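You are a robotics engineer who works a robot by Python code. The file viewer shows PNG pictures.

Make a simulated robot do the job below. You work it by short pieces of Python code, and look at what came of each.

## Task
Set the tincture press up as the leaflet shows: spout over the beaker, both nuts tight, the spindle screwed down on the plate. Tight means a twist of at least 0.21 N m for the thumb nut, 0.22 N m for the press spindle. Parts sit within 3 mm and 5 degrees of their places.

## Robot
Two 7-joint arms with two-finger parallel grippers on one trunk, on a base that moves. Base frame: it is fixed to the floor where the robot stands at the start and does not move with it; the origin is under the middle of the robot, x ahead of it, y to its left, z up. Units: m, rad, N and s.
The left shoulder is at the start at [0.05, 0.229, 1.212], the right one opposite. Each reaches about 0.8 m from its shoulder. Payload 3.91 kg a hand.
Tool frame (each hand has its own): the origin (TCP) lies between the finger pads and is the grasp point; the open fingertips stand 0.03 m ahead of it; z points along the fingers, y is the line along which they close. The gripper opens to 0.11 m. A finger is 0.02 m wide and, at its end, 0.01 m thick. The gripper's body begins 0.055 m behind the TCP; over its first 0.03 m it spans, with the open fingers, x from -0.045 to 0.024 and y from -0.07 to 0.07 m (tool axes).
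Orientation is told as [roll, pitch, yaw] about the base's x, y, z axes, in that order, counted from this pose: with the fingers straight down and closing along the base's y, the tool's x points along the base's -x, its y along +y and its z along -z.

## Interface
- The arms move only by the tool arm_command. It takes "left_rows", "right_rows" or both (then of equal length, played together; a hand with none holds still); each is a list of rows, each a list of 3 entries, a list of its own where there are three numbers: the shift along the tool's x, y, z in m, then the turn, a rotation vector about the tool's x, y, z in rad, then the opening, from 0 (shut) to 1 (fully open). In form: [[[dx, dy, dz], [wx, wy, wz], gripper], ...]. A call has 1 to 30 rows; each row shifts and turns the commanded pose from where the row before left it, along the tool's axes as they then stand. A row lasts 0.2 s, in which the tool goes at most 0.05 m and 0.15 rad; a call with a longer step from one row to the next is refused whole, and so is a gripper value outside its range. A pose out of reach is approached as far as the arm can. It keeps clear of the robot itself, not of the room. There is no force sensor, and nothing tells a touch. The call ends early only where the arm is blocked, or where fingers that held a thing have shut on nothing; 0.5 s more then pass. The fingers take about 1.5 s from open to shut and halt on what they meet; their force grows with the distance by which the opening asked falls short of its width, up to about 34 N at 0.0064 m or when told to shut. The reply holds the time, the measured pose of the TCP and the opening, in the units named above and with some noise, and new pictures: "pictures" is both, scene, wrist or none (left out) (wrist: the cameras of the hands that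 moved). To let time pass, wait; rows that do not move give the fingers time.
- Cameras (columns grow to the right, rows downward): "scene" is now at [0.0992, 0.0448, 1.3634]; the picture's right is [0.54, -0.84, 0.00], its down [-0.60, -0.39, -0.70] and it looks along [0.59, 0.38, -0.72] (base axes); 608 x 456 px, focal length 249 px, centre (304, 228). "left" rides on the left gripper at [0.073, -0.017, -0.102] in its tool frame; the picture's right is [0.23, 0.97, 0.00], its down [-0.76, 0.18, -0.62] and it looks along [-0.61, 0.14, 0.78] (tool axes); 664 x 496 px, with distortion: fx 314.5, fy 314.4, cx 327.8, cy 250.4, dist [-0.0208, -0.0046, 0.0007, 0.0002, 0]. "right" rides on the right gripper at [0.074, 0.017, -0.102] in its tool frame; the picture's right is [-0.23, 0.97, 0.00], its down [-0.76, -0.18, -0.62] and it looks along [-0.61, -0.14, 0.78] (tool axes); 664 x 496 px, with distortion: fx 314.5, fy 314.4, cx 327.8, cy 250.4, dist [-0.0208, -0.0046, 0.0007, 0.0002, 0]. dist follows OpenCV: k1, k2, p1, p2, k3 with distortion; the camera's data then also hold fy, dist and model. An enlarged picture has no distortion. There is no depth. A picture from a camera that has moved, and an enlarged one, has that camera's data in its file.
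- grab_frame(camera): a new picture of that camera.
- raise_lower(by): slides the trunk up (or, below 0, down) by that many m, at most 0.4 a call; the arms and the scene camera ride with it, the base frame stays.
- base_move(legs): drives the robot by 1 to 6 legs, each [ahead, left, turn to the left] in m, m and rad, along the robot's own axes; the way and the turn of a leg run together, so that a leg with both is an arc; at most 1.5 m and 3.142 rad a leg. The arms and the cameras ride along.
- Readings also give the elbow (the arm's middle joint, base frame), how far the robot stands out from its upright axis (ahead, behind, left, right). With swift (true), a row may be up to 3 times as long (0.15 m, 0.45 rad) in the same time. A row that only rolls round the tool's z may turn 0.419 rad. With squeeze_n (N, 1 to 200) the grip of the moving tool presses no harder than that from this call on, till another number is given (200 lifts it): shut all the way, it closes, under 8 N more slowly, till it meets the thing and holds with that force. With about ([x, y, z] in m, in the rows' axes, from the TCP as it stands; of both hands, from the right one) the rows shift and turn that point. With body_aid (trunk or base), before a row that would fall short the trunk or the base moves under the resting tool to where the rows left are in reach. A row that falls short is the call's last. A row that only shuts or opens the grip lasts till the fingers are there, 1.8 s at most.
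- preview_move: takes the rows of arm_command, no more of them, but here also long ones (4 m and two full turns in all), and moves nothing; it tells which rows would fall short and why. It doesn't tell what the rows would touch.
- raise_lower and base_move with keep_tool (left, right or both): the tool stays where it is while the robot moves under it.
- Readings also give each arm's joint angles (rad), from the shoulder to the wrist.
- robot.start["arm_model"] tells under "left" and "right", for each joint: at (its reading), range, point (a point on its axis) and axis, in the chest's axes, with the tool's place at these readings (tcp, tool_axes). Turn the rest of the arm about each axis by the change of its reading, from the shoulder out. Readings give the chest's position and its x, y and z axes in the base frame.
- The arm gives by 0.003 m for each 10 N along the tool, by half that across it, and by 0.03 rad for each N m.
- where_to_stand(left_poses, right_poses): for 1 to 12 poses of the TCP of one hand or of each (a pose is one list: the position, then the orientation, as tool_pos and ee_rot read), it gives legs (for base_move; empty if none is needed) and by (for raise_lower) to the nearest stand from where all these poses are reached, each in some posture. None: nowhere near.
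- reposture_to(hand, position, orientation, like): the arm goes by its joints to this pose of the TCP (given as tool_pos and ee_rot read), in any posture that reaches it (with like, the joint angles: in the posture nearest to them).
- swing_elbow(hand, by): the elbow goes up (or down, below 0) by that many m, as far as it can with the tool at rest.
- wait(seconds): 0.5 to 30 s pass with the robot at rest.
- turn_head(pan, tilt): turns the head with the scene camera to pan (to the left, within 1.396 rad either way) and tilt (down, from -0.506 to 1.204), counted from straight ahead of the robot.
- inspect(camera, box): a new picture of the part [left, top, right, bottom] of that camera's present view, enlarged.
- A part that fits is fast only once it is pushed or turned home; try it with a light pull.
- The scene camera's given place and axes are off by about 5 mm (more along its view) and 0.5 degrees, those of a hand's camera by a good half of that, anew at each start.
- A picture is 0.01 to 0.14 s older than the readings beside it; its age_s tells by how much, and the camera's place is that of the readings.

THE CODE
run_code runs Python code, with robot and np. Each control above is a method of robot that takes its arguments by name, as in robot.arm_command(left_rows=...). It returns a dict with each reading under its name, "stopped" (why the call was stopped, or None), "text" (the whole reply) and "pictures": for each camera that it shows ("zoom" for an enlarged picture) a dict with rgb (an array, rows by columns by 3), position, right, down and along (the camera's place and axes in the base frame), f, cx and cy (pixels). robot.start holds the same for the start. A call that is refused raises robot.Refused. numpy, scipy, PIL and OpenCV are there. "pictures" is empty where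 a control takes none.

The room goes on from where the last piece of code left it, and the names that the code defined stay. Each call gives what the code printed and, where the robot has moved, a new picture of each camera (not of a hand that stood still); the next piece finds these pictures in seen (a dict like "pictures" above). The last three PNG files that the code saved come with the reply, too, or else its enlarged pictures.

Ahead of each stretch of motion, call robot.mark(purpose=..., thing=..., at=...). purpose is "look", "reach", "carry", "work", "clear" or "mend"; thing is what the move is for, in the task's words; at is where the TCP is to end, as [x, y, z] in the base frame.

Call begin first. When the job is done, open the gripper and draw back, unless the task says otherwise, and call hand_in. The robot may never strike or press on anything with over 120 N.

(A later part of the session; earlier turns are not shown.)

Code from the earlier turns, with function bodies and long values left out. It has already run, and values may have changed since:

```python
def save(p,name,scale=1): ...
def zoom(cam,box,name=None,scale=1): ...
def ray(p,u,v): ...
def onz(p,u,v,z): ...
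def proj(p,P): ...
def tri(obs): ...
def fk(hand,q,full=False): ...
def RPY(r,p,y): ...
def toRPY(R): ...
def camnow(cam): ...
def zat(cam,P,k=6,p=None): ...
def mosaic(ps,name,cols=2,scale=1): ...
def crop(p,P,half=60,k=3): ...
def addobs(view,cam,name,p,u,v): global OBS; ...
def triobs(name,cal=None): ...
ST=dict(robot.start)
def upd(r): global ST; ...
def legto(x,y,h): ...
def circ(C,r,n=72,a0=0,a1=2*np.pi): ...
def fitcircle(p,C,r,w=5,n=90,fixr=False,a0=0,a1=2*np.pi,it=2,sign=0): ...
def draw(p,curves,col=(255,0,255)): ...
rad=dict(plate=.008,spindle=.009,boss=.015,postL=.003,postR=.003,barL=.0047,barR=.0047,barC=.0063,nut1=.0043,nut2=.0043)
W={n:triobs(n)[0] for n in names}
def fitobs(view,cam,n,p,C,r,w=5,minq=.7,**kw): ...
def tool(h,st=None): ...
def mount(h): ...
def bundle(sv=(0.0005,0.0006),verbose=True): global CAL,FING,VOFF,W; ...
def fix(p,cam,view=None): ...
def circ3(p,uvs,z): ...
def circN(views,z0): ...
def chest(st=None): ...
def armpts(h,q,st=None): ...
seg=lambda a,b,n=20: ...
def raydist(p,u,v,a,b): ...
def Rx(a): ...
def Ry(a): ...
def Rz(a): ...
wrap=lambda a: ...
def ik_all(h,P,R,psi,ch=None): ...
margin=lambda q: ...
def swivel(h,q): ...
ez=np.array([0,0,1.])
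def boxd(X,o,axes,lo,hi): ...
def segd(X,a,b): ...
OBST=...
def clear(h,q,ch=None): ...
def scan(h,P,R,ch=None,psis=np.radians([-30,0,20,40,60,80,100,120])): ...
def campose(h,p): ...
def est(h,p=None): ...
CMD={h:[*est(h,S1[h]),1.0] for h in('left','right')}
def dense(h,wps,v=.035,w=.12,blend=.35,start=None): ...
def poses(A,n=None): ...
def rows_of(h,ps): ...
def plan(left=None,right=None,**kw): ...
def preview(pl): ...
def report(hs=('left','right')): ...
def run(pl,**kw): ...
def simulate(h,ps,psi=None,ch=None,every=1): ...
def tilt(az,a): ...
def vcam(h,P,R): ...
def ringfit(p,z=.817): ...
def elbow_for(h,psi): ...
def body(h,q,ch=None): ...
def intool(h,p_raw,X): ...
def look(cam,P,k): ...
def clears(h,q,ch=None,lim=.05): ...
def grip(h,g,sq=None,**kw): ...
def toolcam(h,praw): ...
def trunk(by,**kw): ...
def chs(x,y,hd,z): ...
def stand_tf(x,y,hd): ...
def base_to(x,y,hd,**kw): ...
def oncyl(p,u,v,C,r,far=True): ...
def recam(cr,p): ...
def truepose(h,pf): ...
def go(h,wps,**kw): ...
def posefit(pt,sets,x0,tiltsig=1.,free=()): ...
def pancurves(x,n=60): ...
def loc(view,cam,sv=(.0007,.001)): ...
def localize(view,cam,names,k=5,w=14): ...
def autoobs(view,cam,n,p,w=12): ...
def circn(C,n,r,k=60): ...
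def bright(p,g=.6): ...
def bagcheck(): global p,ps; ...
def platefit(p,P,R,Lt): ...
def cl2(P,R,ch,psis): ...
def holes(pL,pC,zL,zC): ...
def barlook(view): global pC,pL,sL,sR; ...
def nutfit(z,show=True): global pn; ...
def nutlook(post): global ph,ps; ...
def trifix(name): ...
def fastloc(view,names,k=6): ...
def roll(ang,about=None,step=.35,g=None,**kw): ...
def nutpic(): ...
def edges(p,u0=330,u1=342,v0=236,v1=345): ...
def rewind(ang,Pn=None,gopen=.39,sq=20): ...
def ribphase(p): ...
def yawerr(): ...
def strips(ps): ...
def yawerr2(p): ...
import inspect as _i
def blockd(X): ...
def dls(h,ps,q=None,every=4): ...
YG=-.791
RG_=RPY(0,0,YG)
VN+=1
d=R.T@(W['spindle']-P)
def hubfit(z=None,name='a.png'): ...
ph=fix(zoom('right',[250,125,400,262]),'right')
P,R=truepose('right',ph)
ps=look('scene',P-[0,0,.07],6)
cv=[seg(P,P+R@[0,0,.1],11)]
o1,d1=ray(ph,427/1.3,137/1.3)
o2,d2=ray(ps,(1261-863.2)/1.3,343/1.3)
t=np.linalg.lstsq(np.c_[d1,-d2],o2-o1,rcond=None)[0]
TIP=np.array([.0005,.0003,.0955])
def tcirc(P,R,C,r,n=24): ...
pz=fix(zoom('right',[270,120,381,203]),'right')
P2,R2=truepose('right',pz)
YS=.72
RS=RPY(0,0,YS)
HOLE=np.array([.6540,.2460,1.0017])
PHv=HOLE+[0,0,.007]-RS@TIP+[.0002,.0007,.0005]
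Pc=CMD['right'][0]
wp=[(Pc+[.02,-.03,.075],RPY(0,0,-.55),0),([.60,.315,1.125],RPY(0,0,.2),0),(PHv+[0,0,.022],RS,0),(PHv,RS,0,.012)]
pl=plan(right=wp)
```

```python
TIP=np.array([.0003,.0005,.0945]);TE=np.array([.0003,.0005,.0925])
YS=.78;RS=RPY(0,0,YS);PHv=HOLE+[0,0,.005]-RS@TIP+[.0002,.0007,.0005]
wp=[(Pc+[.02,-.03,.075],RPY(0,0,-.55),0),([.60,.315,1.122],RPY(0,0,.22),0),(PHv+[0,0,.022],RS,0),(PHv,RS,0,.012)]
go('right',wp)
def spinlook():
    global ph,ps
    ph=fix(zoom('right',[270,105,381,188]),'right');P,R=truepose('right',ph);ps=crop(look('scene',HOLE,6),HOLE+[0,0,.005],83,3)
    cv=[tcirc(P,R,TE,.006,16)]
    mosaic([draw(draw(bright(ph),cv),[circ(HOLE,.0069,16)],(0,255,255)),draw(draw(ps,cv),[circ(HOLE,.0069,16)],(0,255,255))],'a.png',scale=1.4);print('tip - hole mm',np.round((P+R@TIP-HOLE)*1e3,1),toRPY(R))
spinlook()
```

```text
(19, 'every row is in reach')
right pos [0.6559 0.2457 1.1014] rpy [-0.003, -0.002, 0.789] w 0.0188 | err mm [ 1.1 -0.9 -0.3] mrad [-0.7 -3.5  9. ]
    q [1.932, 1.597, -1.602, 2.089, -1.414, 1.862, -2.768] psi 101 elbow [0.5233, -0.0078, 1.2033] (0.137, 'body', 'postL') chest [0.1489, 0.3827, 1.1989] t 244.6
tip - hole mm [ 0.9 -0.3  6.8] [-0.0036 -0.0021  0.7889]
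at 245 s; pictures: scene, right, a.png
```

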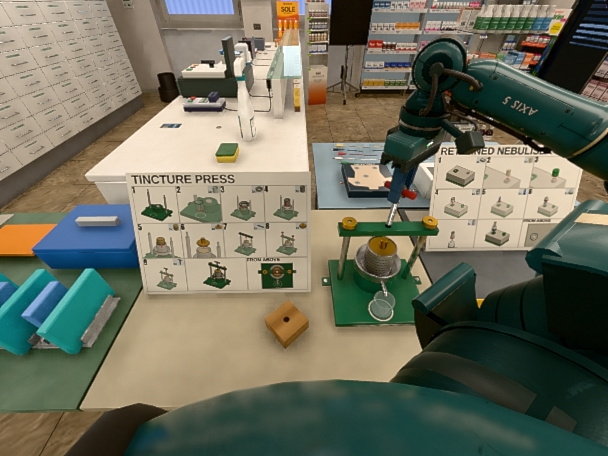

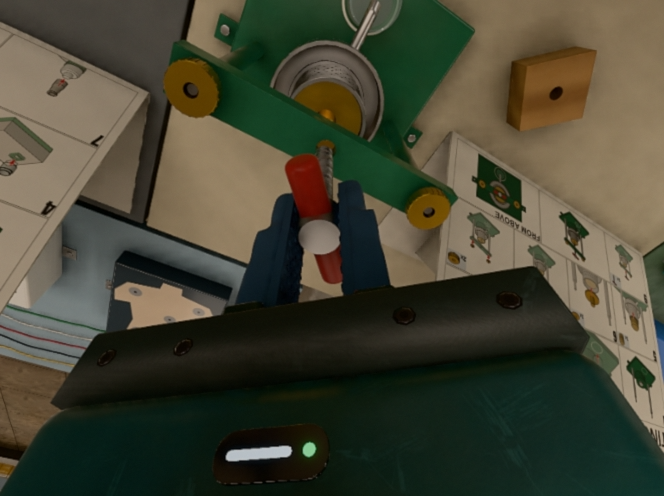

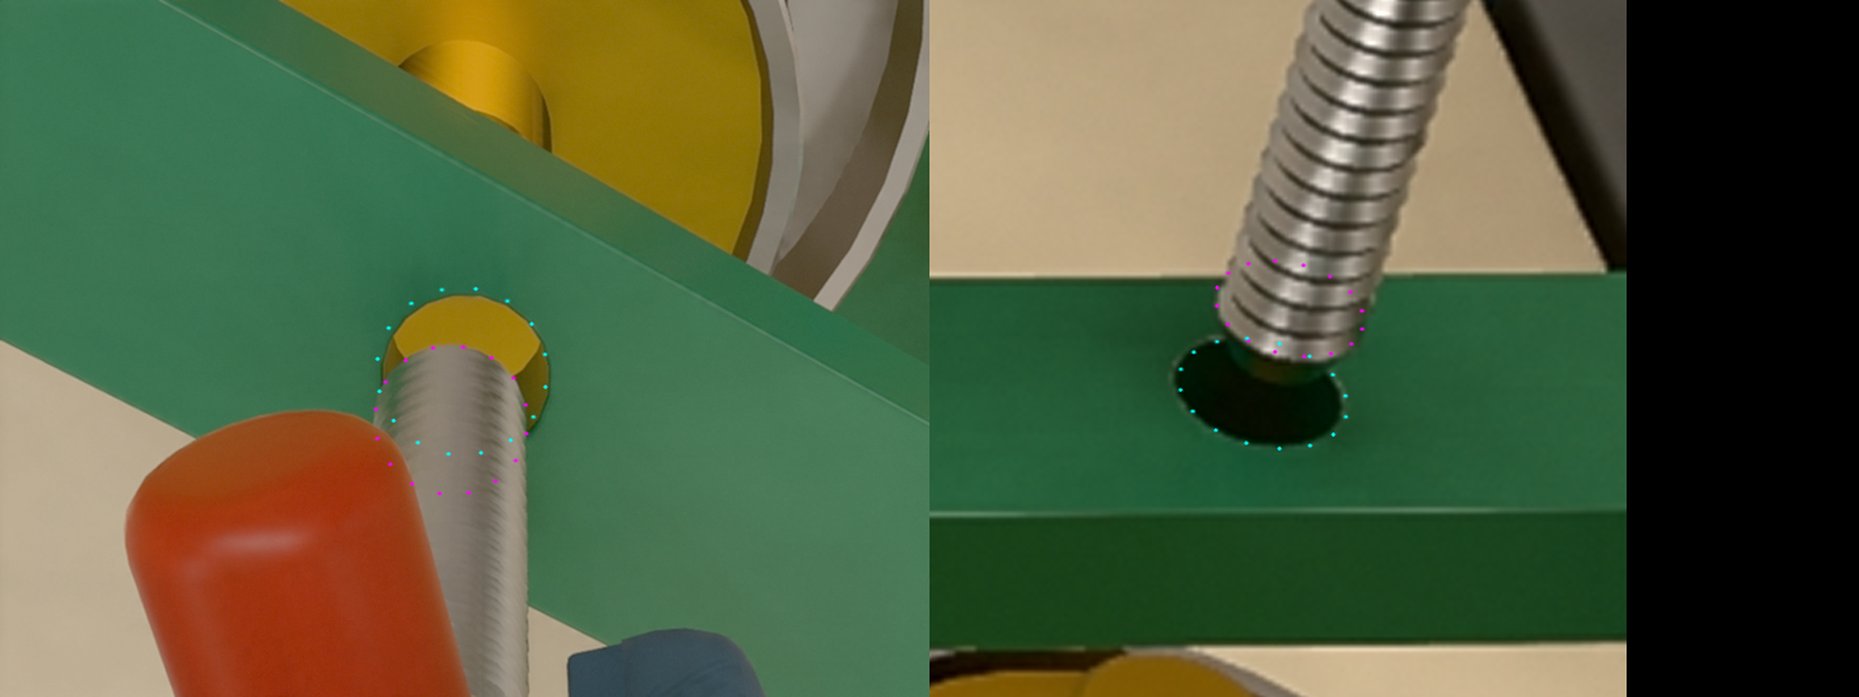

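```python
TIP=np.array([.0003,.0005,.0965])
def zerr():
    return np.mean([est('right',camnow('right'))[0][2] for i in range(1)])-CMD['right'][0][2]
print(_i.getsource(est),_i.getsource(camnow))
print('zerr hover',zerr())
Pc=CMD['right'][0]+[-.0006,.0006,0]
run({'right':[(Pc-[0,0,d],RS,0) for d in(.0015,.004,.0065,.009,.011)]});print('zerr',zerr())
spinlook();hubfit(truepose('right',ph)[0][2]-.0005,None)
```

```text
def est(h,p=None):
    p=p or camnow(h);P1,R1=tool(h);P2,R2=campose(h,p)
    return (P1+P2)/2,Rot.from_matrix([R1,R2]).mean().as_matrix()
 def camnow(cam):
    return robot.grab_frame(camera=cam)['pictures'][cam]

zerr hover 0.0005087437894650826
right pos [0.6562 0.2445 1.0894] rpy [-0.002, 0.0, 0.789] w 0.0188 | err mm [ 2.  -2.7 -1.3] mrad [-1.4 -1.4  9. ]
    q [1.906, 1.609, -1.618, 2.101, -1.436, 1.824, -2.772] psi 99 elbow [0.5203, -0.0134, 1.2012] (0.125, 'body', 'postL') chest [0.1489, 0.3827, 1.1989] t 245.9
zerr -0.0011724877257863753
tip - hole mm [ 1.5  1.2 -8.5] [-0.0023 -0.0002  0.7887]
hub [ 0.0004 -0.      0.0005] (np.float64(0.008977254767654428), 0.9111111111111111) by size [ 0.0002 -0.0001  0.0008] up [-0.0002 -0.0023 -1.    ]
at 246 s; pictures: scene, right, a.png
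```

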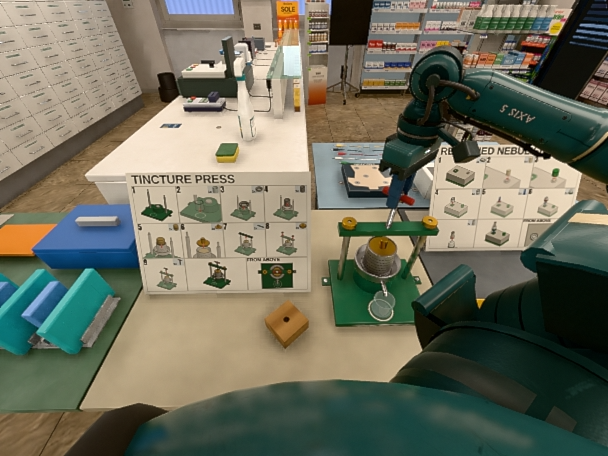

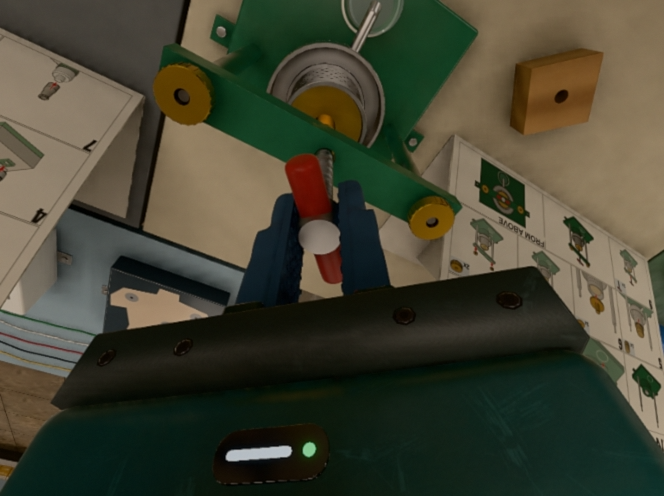

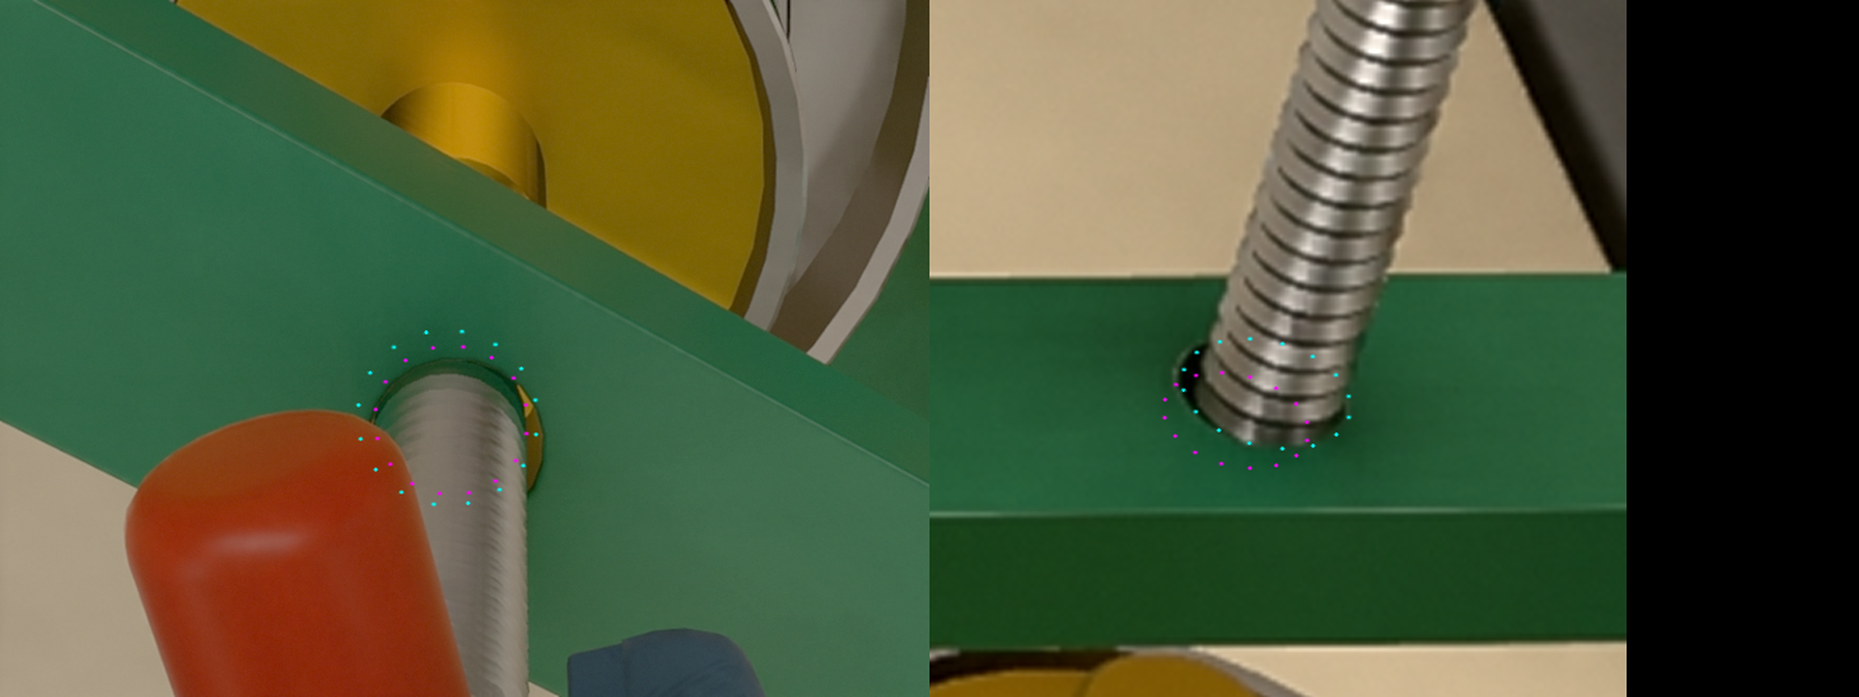

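```python
W['nutL']=np.r_[W['postL'][:2],1.0167];W['nutR']=np.r_[W['postR'][:2],1.0167];rad['nutL']=rad['nutR']=.0043
def here():
    global VN
    P,R=fastloc(VN,['nutL','nutR']);VN+=1;print('   tip-hole',np.round((P+R@TIP-HOLE)*1e3,1));return P,R
here()
Pc=CMD['right'][0]+[-.0005,.0004,0]
for i in range(5):
    run({'right':[(Pc-[0,0,d],RS,0) for d in(.003,.006)]});Pc=CMD['right'][0]
    P,R=here()
    if P[2]-Pc[2]>.001: break
spinlook();hubfit(truepose('right',ph)[0][2]-.0005,None)
```

```text
used ['nutL', 'nutR'] true [0.6546 0.2454 1.0905] [-0.0023  0.      0.7882] minus cmd [ 0.4 -1.7 -0.2]
   tip-hole [ 0.2 -0.6 -7.7]
right pos [0.6544 0.2474 1.0846] rpy [-0.003, -0.002, 0.789] w 0.0188 | err mm [ 0.7 -0.2 -0.1] mrad [-0.7 -3.5  9. ]
    q [1.897, 1.611, -1.623, 2.11, -1.443, 1.81, -2.768] psi 99 elbow [0.5202, -0.01, 1.1986] (0.121, 'body', 'postL') chest [0.1489, 0.3827, 1.1989] t 246.6
used ['nutL', 'nutR'] true [0.6539 0.2466 1.0853] [-0.0025 -0.0034  0.789 ] minus cmd [ 0.2 -1.   0.6]
   tip-hole [ -0.3   0.8 -12.9]
right pos [0.6545 0.2475 1.0773] rpy [-0.002, -0.002, 0.789] w 0.0188 | err mm [ 0.8 -0.1 -1.4] mrad [-0.  -2.8  9. ]
    q [1.881, 1.616, -1.634, 2.115, -1.456, 1.789, -2.772] psi 98 elbow [0.5181, -0.0129, 1.1991] (0.113, 'body', 'postL') chest [0.1489, 0.3827, 1.1989] t 247.4
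used ['nutL', 'nutR'] true [0.6544 0.2464 1.078 ] [-0.0007 -0.0019  0.7891] minus cmd [ 0.7 -1.1 -0.7]
   tip-hole [ -0.    0.6 -20.2]
right pos [0.6559 0.2464 1.0722] rpy [-0.003, 0.0, 0.789] w 0.0193 | err mm [ 2.2 -1.2 -0.5] mrad [-2.1 -2.1  9. ]
    q [1.873, 1.62, -1.641, 2.119, -1.464, 1.777, -2.772] psi 98 elbow [0.5176, -0.0156, 1.1992] (0.108, 'body', 'postL') chest [0.1491, 0.3826, 1.1989] t 248.0
used ['nutL', 'nutR'] true [0.6544 0.2464 1.0733] [-0.0024 -0.0014  0.7883] minus cmd [ 0.7 -1.1  0.6]
   tip-hole [  0.1   0.5 -24.9]
right pos [0.6558 0.2464 1.0722] rpy [-0.003, -0.003, 0.789] w 0.0191 | err mm [ 2.1 -1.2  5.5] mrad [-0.  -4.2  9. ]
    q [1.868, 1.621, -1.639, 2.115, -1.468, 1.772, -2.777] psi 98 elbow [0.5176, -0.0156, 1.1992] (0.108, 'body', 'postL') chest [0.1467, 0.3838, 1.1989] t 248.7
used ['nutL'] true [0.6544 0.2458 1.0731] [-0.0044 -0.004   0.7888] minus cmd [ 0.8 -1.7  6.4]
   tip-hole [  0.4  -0.  -25.1]
tip - hole mm [  0.3   1.5 -24.3] [-0.0042 -0.0043  0.7889]
hub [0.0005 0.     0.0005] (np.float64(0.008975862369102153), 0.9222222222222223) by size [ 0.0003 -0.      0.0008] up [-0.0043 -0.0042 -1.    ]
at 249 s; pictures: scene, right, a.png
```

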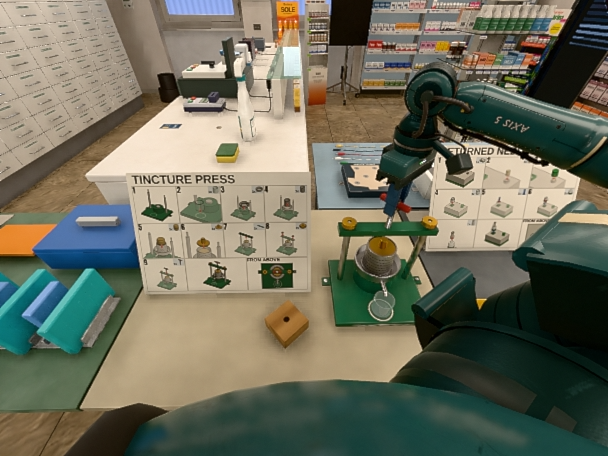

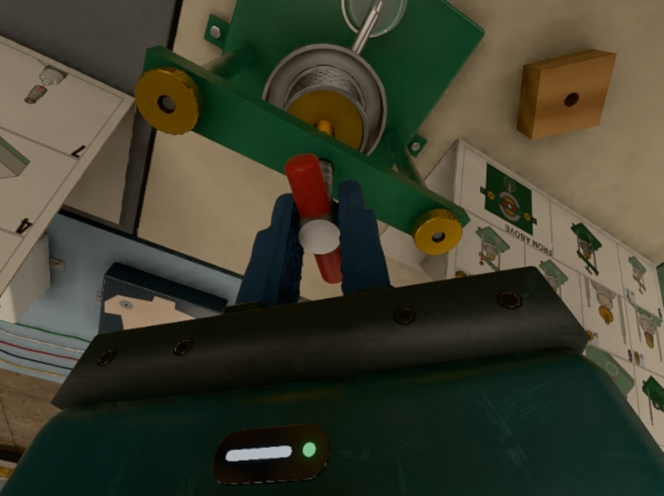

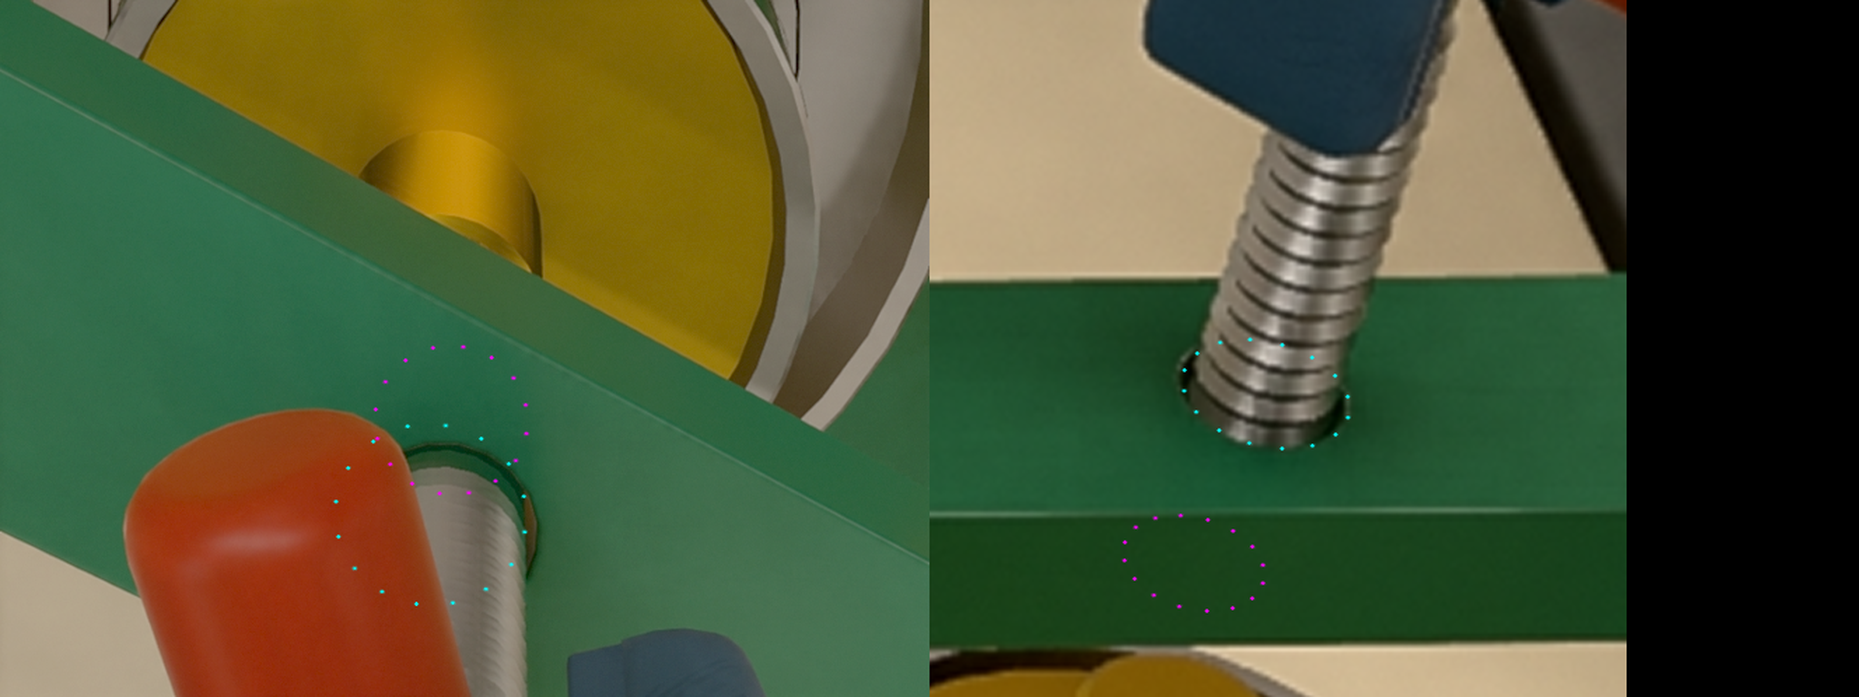

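```python
robot.mark(purpose='work',thing='press spindle',at=[.6543,.2458,1.059])
Pc=CMD['right'][0];dP=np.array([.0002,-.0004,.0025]);ang=5.55;n=16;w=np.r_[.5,np.ones(n-1),.5];w=w/w.sum()*ang;ab=np.array([.0004,.0002,0])
rows=[[[float(v) for v in RS.T@dP],[0,0,.06],0.]]+[[[0,0,0],[0,0,float(a)],0.] for a in w]
r=upd(robot.arm_command(right_rows=rows,about=ab.tolist()));R2=RS@Rz(ang+.06);CMD['right']=[Pc+dP+RS@ab-R2@ab,R2,0.];print(r['stopped']);report(['right']);turned=ang+.06
P,R=here();pb=zoom('right',[220,135,440,300]);print('lag',yawerr2(pb));hubfit(truepose('right',fix(pb,'right'))[0][2]-.0005,None)
ps=look('scene',HOLE,6);mosaic([bright(pb),ps],'a.png',scale=1.3)
```

```text
None
right pos [0.6542 0.2465 1.0693] rpy [-0.006, 0.002, 1.463] w 0.0191 | err mm [ 0.5 -0.9  0.1] mrad [-2.7 -5.7  9.8]
    q [1.538, 1.621, -1.318, 2.121, -1.457, 1.756, 2.834] psi 96 elbow [0.5196, -0.0111, 1.2036] (0.111, 'body', 'postL') chest [0.1488, 0.3827, 1.1977] t 252.7
used [] true [0.6555 0.2476 1.071 ] [-0.0053 -0.0008  1.4645] minus cmd [1.8 0.2 1.8]
   tip-hole [  1.5   1.3 -27.2]
lag 0.01056477746950765
hub [ 0.0004 -0.      0.0005] (np.float64(0.008971720546892433), 0.9333333333333333) by size [ 0.0002 -0.0001  0.0008] up [-0.0008 -0.0053 -1.    ]
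at 253 s; pictures: scene, right, a.png
```

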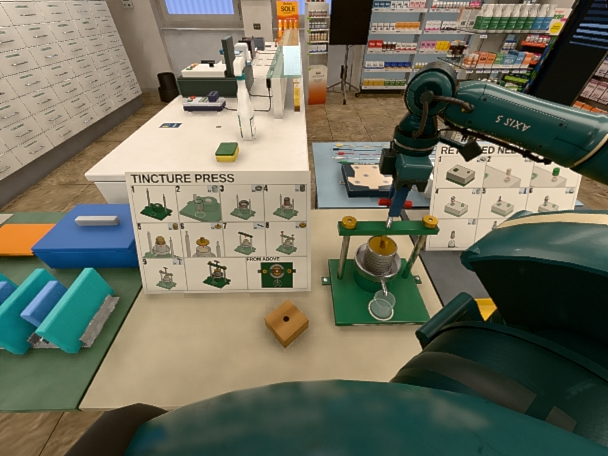

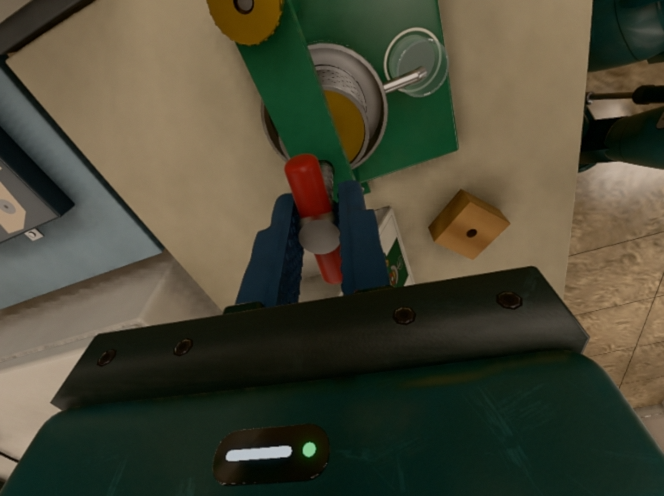

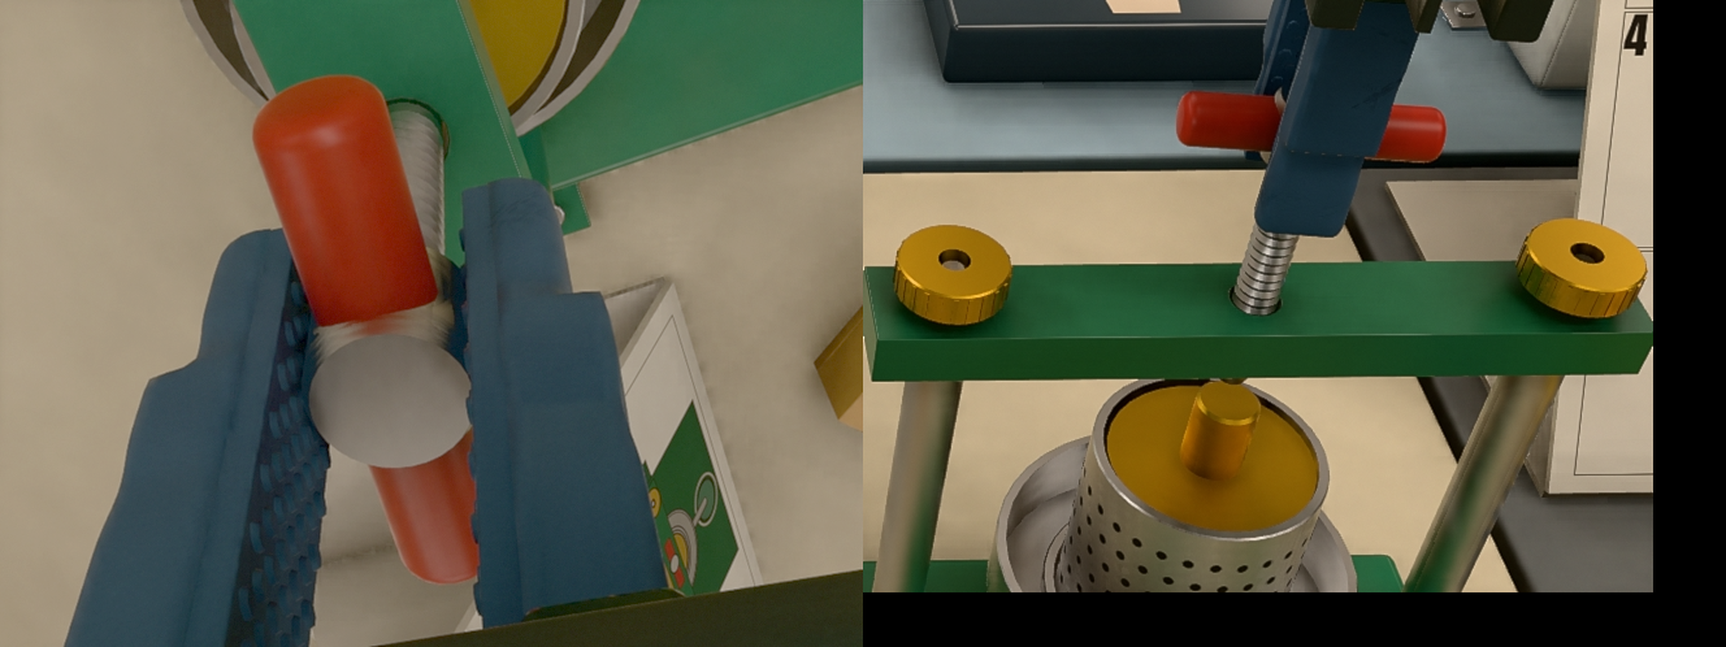

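```python
def screw(ang,pitch=.003,**kw):
    P,R,g=CMD['right'];dz=ang/(2*np.pi)*pitch
    if ang<=.15: rows=[[[0,0,dz],[0,0,ang],g]]
    else:
        e=min(.14,ang/2);m=ang-2*e;n=int(np.ceil(m/.35))
        rows=[[[0,0,dz/2],[0,0,e],g]]+[[[0,0,0],[0,0,m/n],g] for i in range(n)]+[[[0,0,dz/2],[0,0,e],g]]
    r=upd(robot.arm_command(right_rows=rows,**kw));CMD['right']=[P+R@[0,0,dz],R@Rz(ang),g]
    if r['stopped']: print('STOPPED',r['text'])
    report(['right']);return r
def sview():
    pb=zoom('right',[200,125,460,320]);ps=crop(look('scene',W['knob'],6),W['knob']+[0,0,.005],110,2);print('turned',round(turned,2),'lag',round(yawerr2(pb),4));return bright(pb),ps
rewind(1.5*np.pi,None,gopen=.70,sq=25);a1,_=sview()
print(ST['right_gripper_width'])
if .05<ST['right_gripper_width']<.066:
    screw(1.5*np.pi);turned+=1.5*np.pi
a2,s2=sview();mosaic([a1,a2,s2],'a.png',cols=3,scale=.9)
```

```text
right pos [0.6554 0.2452 1.0673] rpy [0.001, -0.003, -0.102] w 0.0636 | err mm [ 1.7 -2.2 -1.9] mrad [ 0.7 -3.1 15.6]
    q [1.332, 1.63, -1.126, 2.122, -1.452, 1.738, -1.885] psi 95 elbow [0.5149, -0.0154, 1.2034] (0.106, 'body', 'postR') chest [0.1489, 0.3826, 1.1977] t 257.4
turned 5.61 lag 0.0146
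0.0636
right pos [0.6544 0.2458 1.0656] rpy [0.0, 0.003, 1.461] w 0.0636 | err mm [ 0.7 -1.6 -1.3] mrad [-3.   0.3  7.8]
    q [1.157, 1.635, -0.962, 2.119, -1.445, 1.728, 2.829] psi 95 elbow [0.5147, -0.0171, 1.2065] (0.106, 'body', 'postL') chest [0.1494, 0.383, 1.1947] t 261.3
turned 10.32 lag 0.0082
at 261 s; pictures: scene, right, a.png
```

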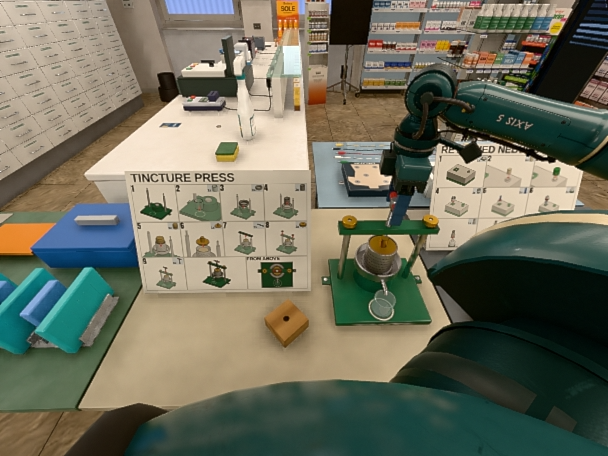

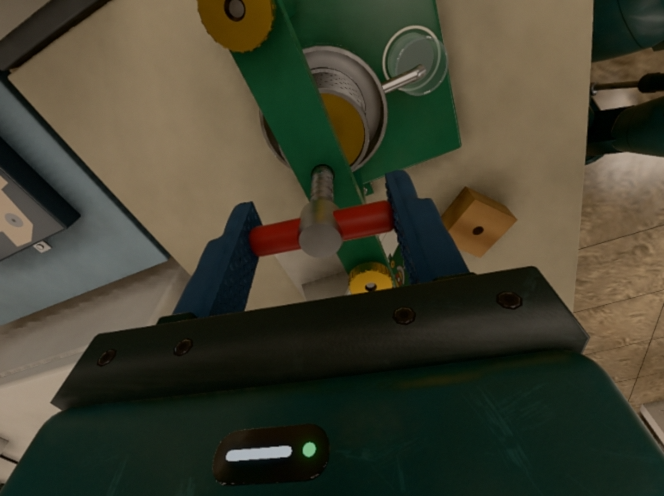

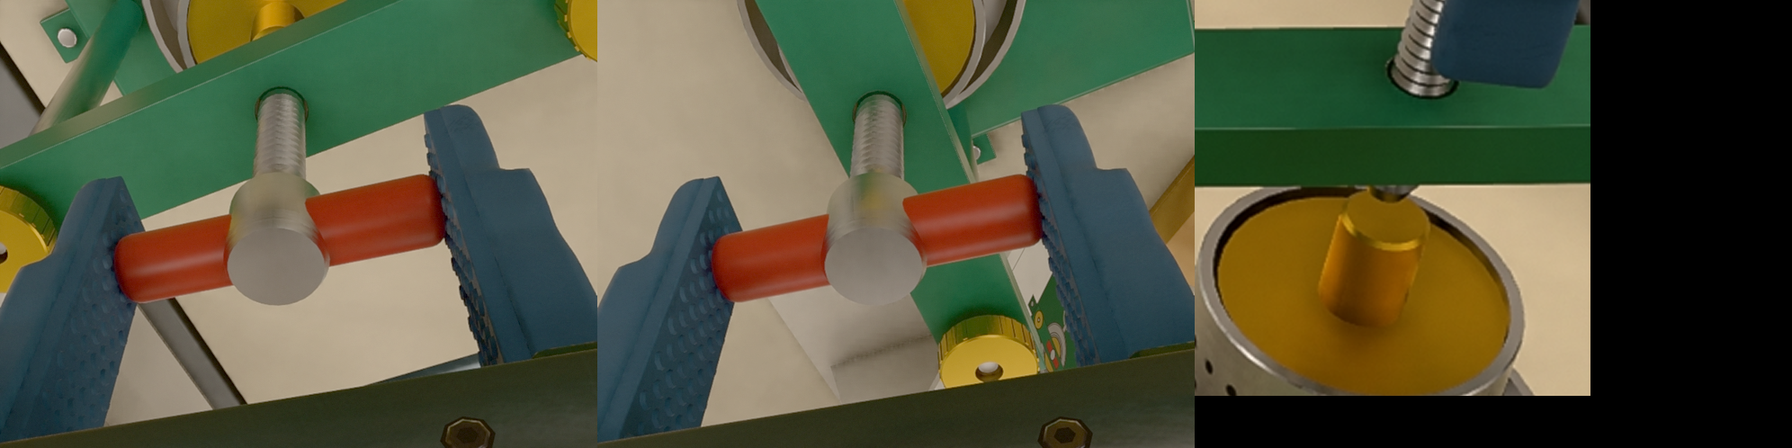

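```python
rewind(1.5*np.pi,None,gopen=.72,sq=25);a1,_=sview()
if .016<ST['right_gripper_width']<.024:
    screw(1.5*np.pi);turned+=1.5*np.pi
a2,s2=sview()
def gapview(zs):
    global ps
    ps=crop(look('scene',W['knob'],6),W['knob']+[0,0,.004],50,6)
    return draw(draw(ps,[circ(W['knob'],.008,24)],(0,255,255)),[circ(np.array([.6543,.2459,z]),.004,16) for z in zs])
zt=.9767-turned/(2*np.pi)*.003;print(zt)
mosaic([a2,gapview([zt])],'a.png',scale=1.2)
```

```text
right pos [0.654  0.2454 1.0687] rpy [0.002, -0.004, -0.109] w 0.0193 | err mm [ 0.3 -2.   1.8] mrad [ 1.5 -4.2  8.6]
    q [1.04, 1.642, -0.84, 2.121, -1.436, 1.719, -1.883] psi 94 elbow [0.5175, -0.0149, 1.2099] (0.105, 'body', 'postR') chest [0.1492, 0.3828, 1.1947] t 267.1
turned 10.32 lag 0.0096
right pos [0.6544 0.2462 1.067 ] rpy [-0.001, 0.005, 1.461] w 0.0193 | err mm [ 0.7 -1.2  2.3] mrad [-5.1 -0.4  7.8]
    q [0.958, 1.642, -0.77, 2.117, -1.44, 1.714, 2.829] psi 94 elbow [0.5146, -0.0153, 1.2111] (0.107, 'body', 'postL') chest [0.1473, 0.3821, 1.1943] t 270.5
turned 15.03 lag 0.0076
0.9695214223077634
at 270 s; pictures: scene, right, a.png
```

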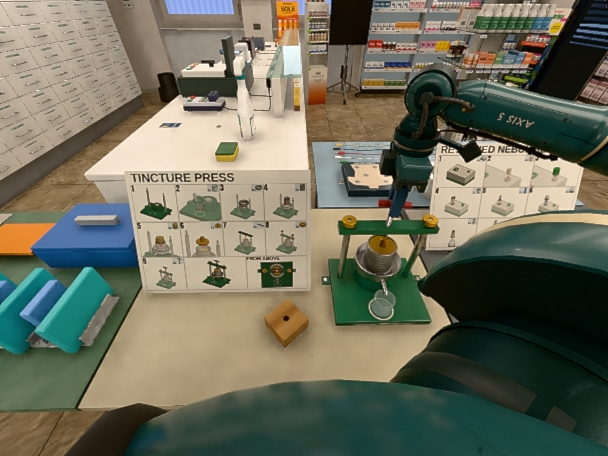

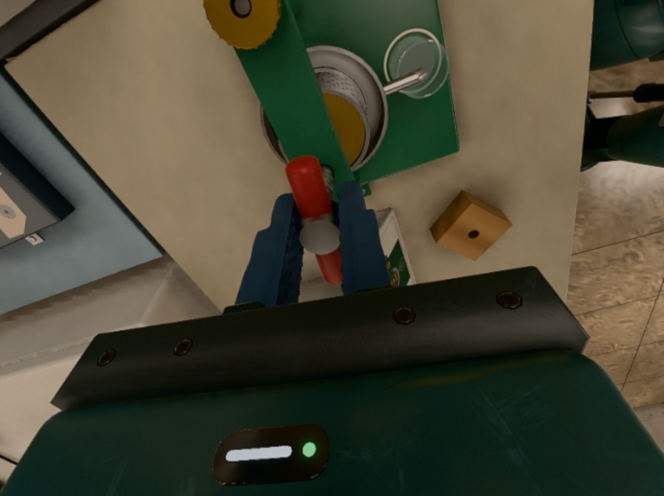

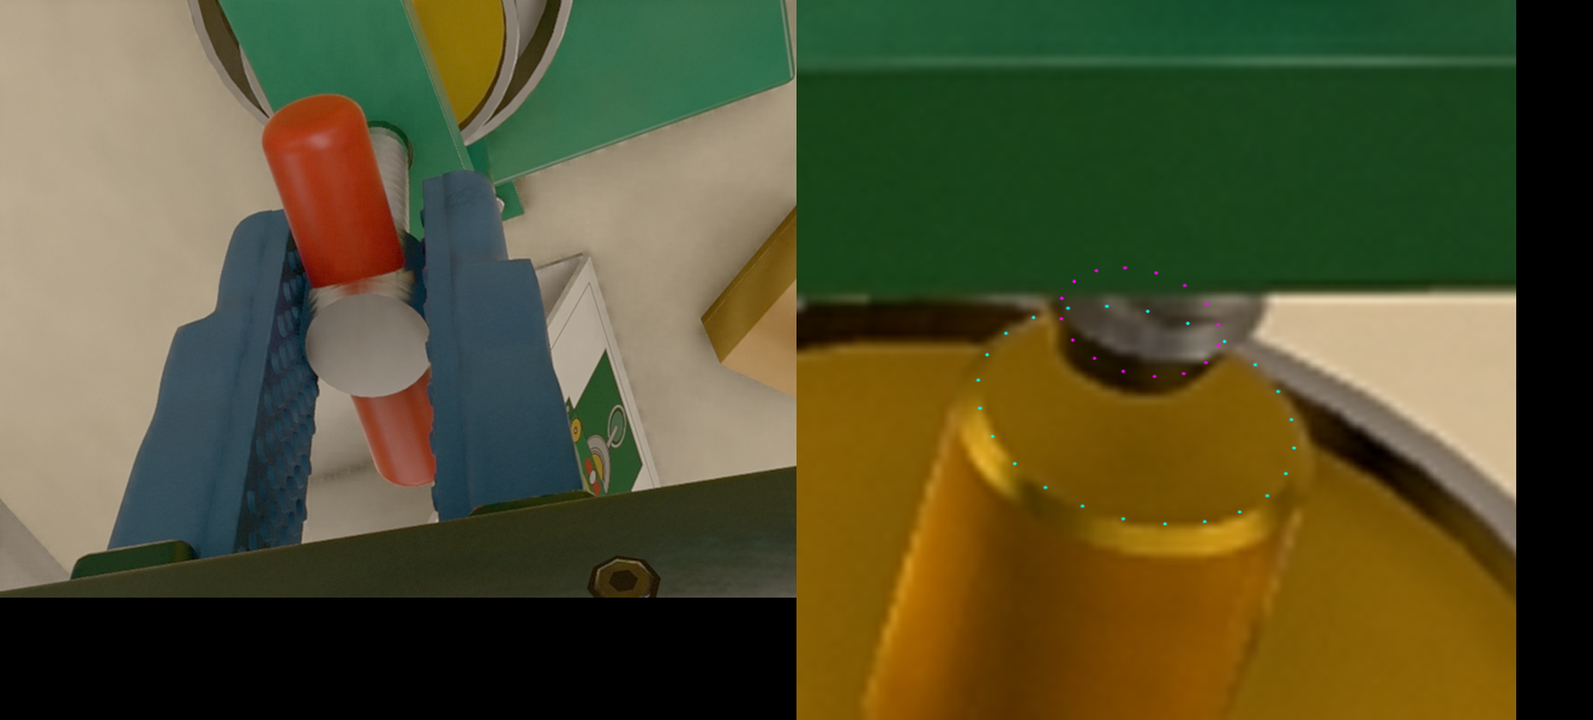

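```python
rewind(1.5*np.pi,None,gopen=.72,sq=25);a1,_=sview()
if .06<ST['right_gripper_width']<.067:
    screw(1.5*np.pi);turned+=1.5*np.pi
a2,s2=sview()
zt=.9754-turned/(2*np.pi)*.003;print(zt)
mosaic([a2,gapview([zt])],'a.png',scale=1.2)
```

```text
right pos [0.6556 0.2464 1.0661] rpy [0.0, -0.001, -0.106] w 0.0636 | err mm [ 1.9 -1.   1.4] mrad [-0.1 -1.  11.6]
    q [0.939, 1.646, -0.75, 2.117, -1.435, 1.709, -1.888] psi 93 elbow [0.5135, -0.0151, 1.2119] (0.102, 'body', 'postL') chest [0.1487, 0.384, 1.1938] t 275.8
turned 15.03 lag 0.0123
right pos [0.654  0.2471 1.0641] rpy [0.0, -0.006, 1.458] w 0.0636 | err mm [ 0.3 -0.3  1.7] mrad [ 6.  -0.7  4.8]
    q [0.981, 1.649, -0.798, 2.122, -1.435, 1.698, 2.833] psi 93 elbow [0.5136, -0.0171, 1.2105] (0.104, 'body', 'postL') chest [0.1492, 0.3843, 1.1937] t 279.3
turned 19.75 lag 0.004
0.9659714223077634
at 279 s; pictures: scene, right, a.png
```

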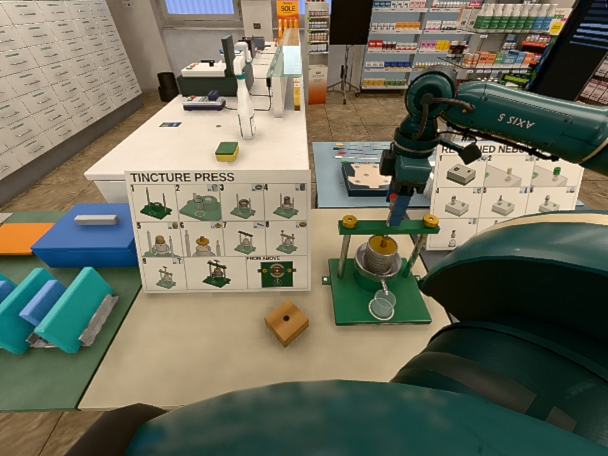

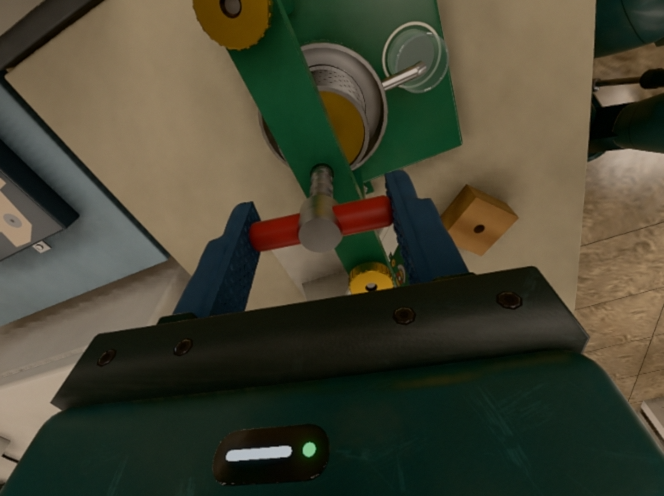

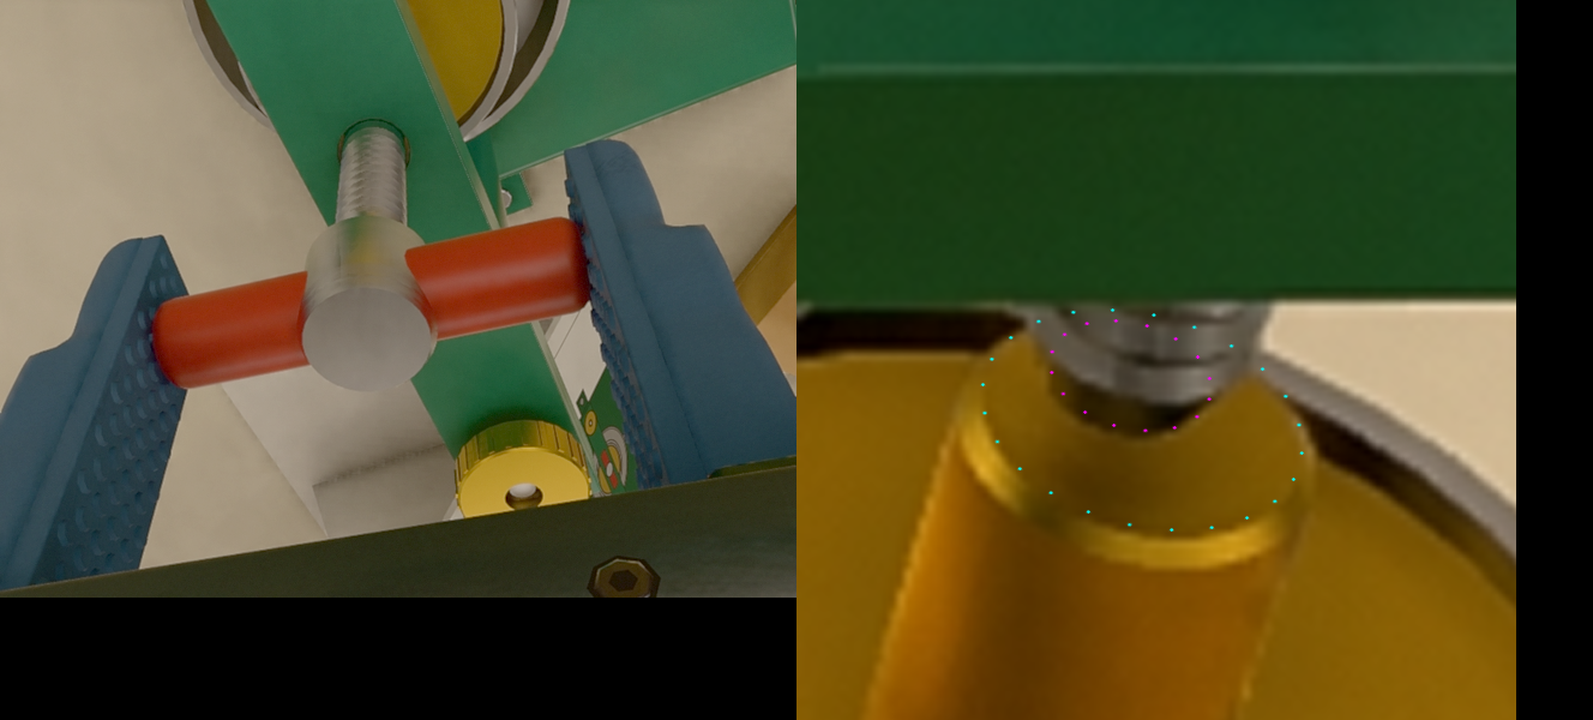

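```python
rewind(1.5*np.pi,None,gopen=.72,sq=25);a1,_=sview()
if .016<ST['right_gripper_width']<.024:
    screw(1.5*np.pi,pitch=.0026);turned+=1.5*np.pi
a2,s2=sview()
mosaic([a2,gapview([W['knob'][2]])],'a.png',scale=1.2)
```

```text
right pos [0.6541 0.2463 1.0628] rpy [0.003, -0.001, -0.107] w 0.0193 | err mm [ 0.4 -1.1  0.4] mrad [ 2.9 -1.3 10.6]
    q [0.897, 1.655, -0.723, 2.122, -1.435, 1.693, -1.887] psi 93 elbow [0.5146, -0.0191, 1.2154] (0.099, 'body', 'postL') chest [0.1487, 0.3839, 1.1938] t 285.0
turned 19.75 lag 0.0103
right pos [0.6544 0.2458 1.0602] rpy [0.0, -0.002, 1.458] w 0.0193 | err mm [ 0.7 -1.6 -0.3] mrad [ 2.  -0.2  4.8]
    q [0.836, 1.663, -0.674, 2.121, -1.431, 1.677, 2.826] psi 92 elbow [0.5131, -0.0157, 1.2171] (0.102, 'body', 'postL') chest [0.1488, 0.384, 1.1936] t 288.4
turned 24.46 lag 0.0043
at 288 s; pictures: scene, right, a.png
```

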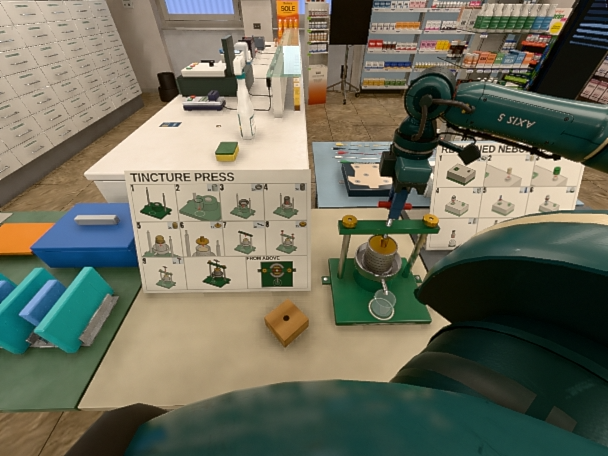

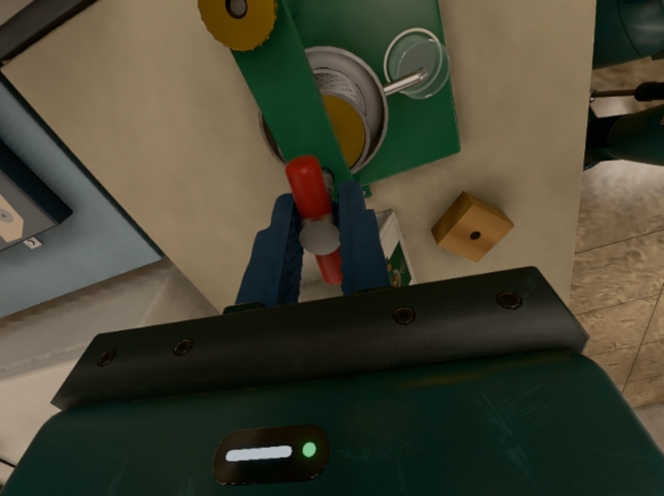

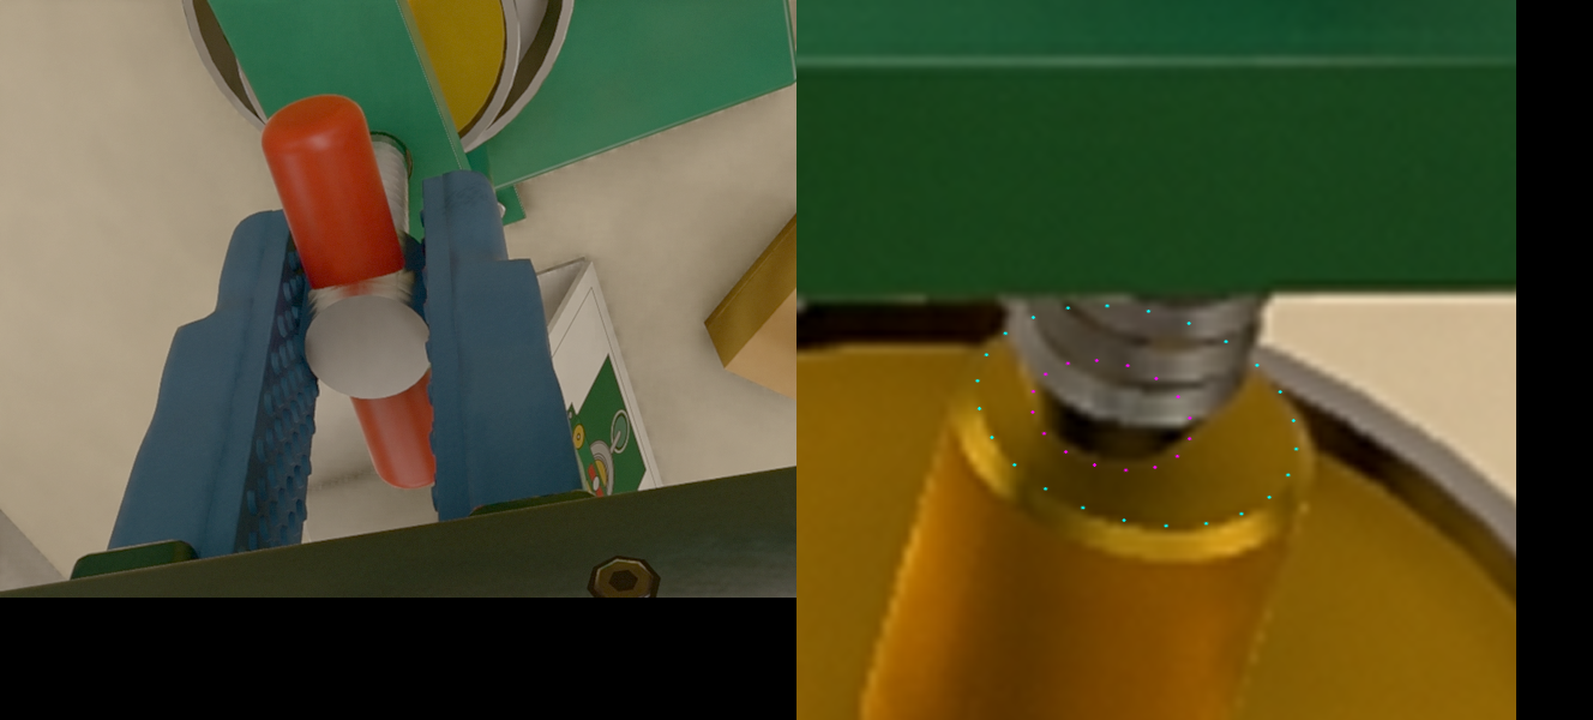

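```python
rewind(1.5*np.pi,None,gopen=.72,sq=30);a1,_=sview();used=0;pics=[a1]
for st in [.8]+[.3]*13:
    screw(st);turned+=st;used+=st
    pb=zoom('right',[200,125,460,320]);lag=yawerr2(pb);print('== turned',round(turned,2),'lag',round(lag,4))
    if lag>.0135 or abs(ST['right_gripper_width']-.0636)>.001: break
mosaic([a1,bright(pb),gapview([W['knob'][2]])],'a.png',cols=3,scale=.9)
```

```text
right pos [0.6542 0.246  1.0617] rpy [0.003, 0.0, -0.109] w 0.0633 | err mm [ 0.5 -1.4  1.2] mrad [ 3.  -0.3  8.6]
    q [0.895, 1.658, -0.728, 2.124, -1.435, 1.682, -1.887] psi 92 elbow [0.5103, -0.0186, 1.2123] (0.098, 'body', 'postL') chest [0.1487, 0.3839, 1.1937] t 293.3
turned 24.46 lag 0.0094
right pos [0.6539 0.2467 1.0598] rpy [0.002, 0.001, -0.89] w 0.0642 | err mm [ 0.2 -0.7 -0.3] mrad [ 2.  -1.  27.6]
    q [0.871, 1.658, -0.707, 2.122, -1.436, 1.681, -1.108] psi 92 elbow [0.5122, -0.0171, 1.2128] (0.098, 'body', 'postR') chest [0.1486, 0.3842, 1.1937] t 294.5
== turned 25.26 lag 0.0279
at 294 s; pictures: scene, right, a.png
```

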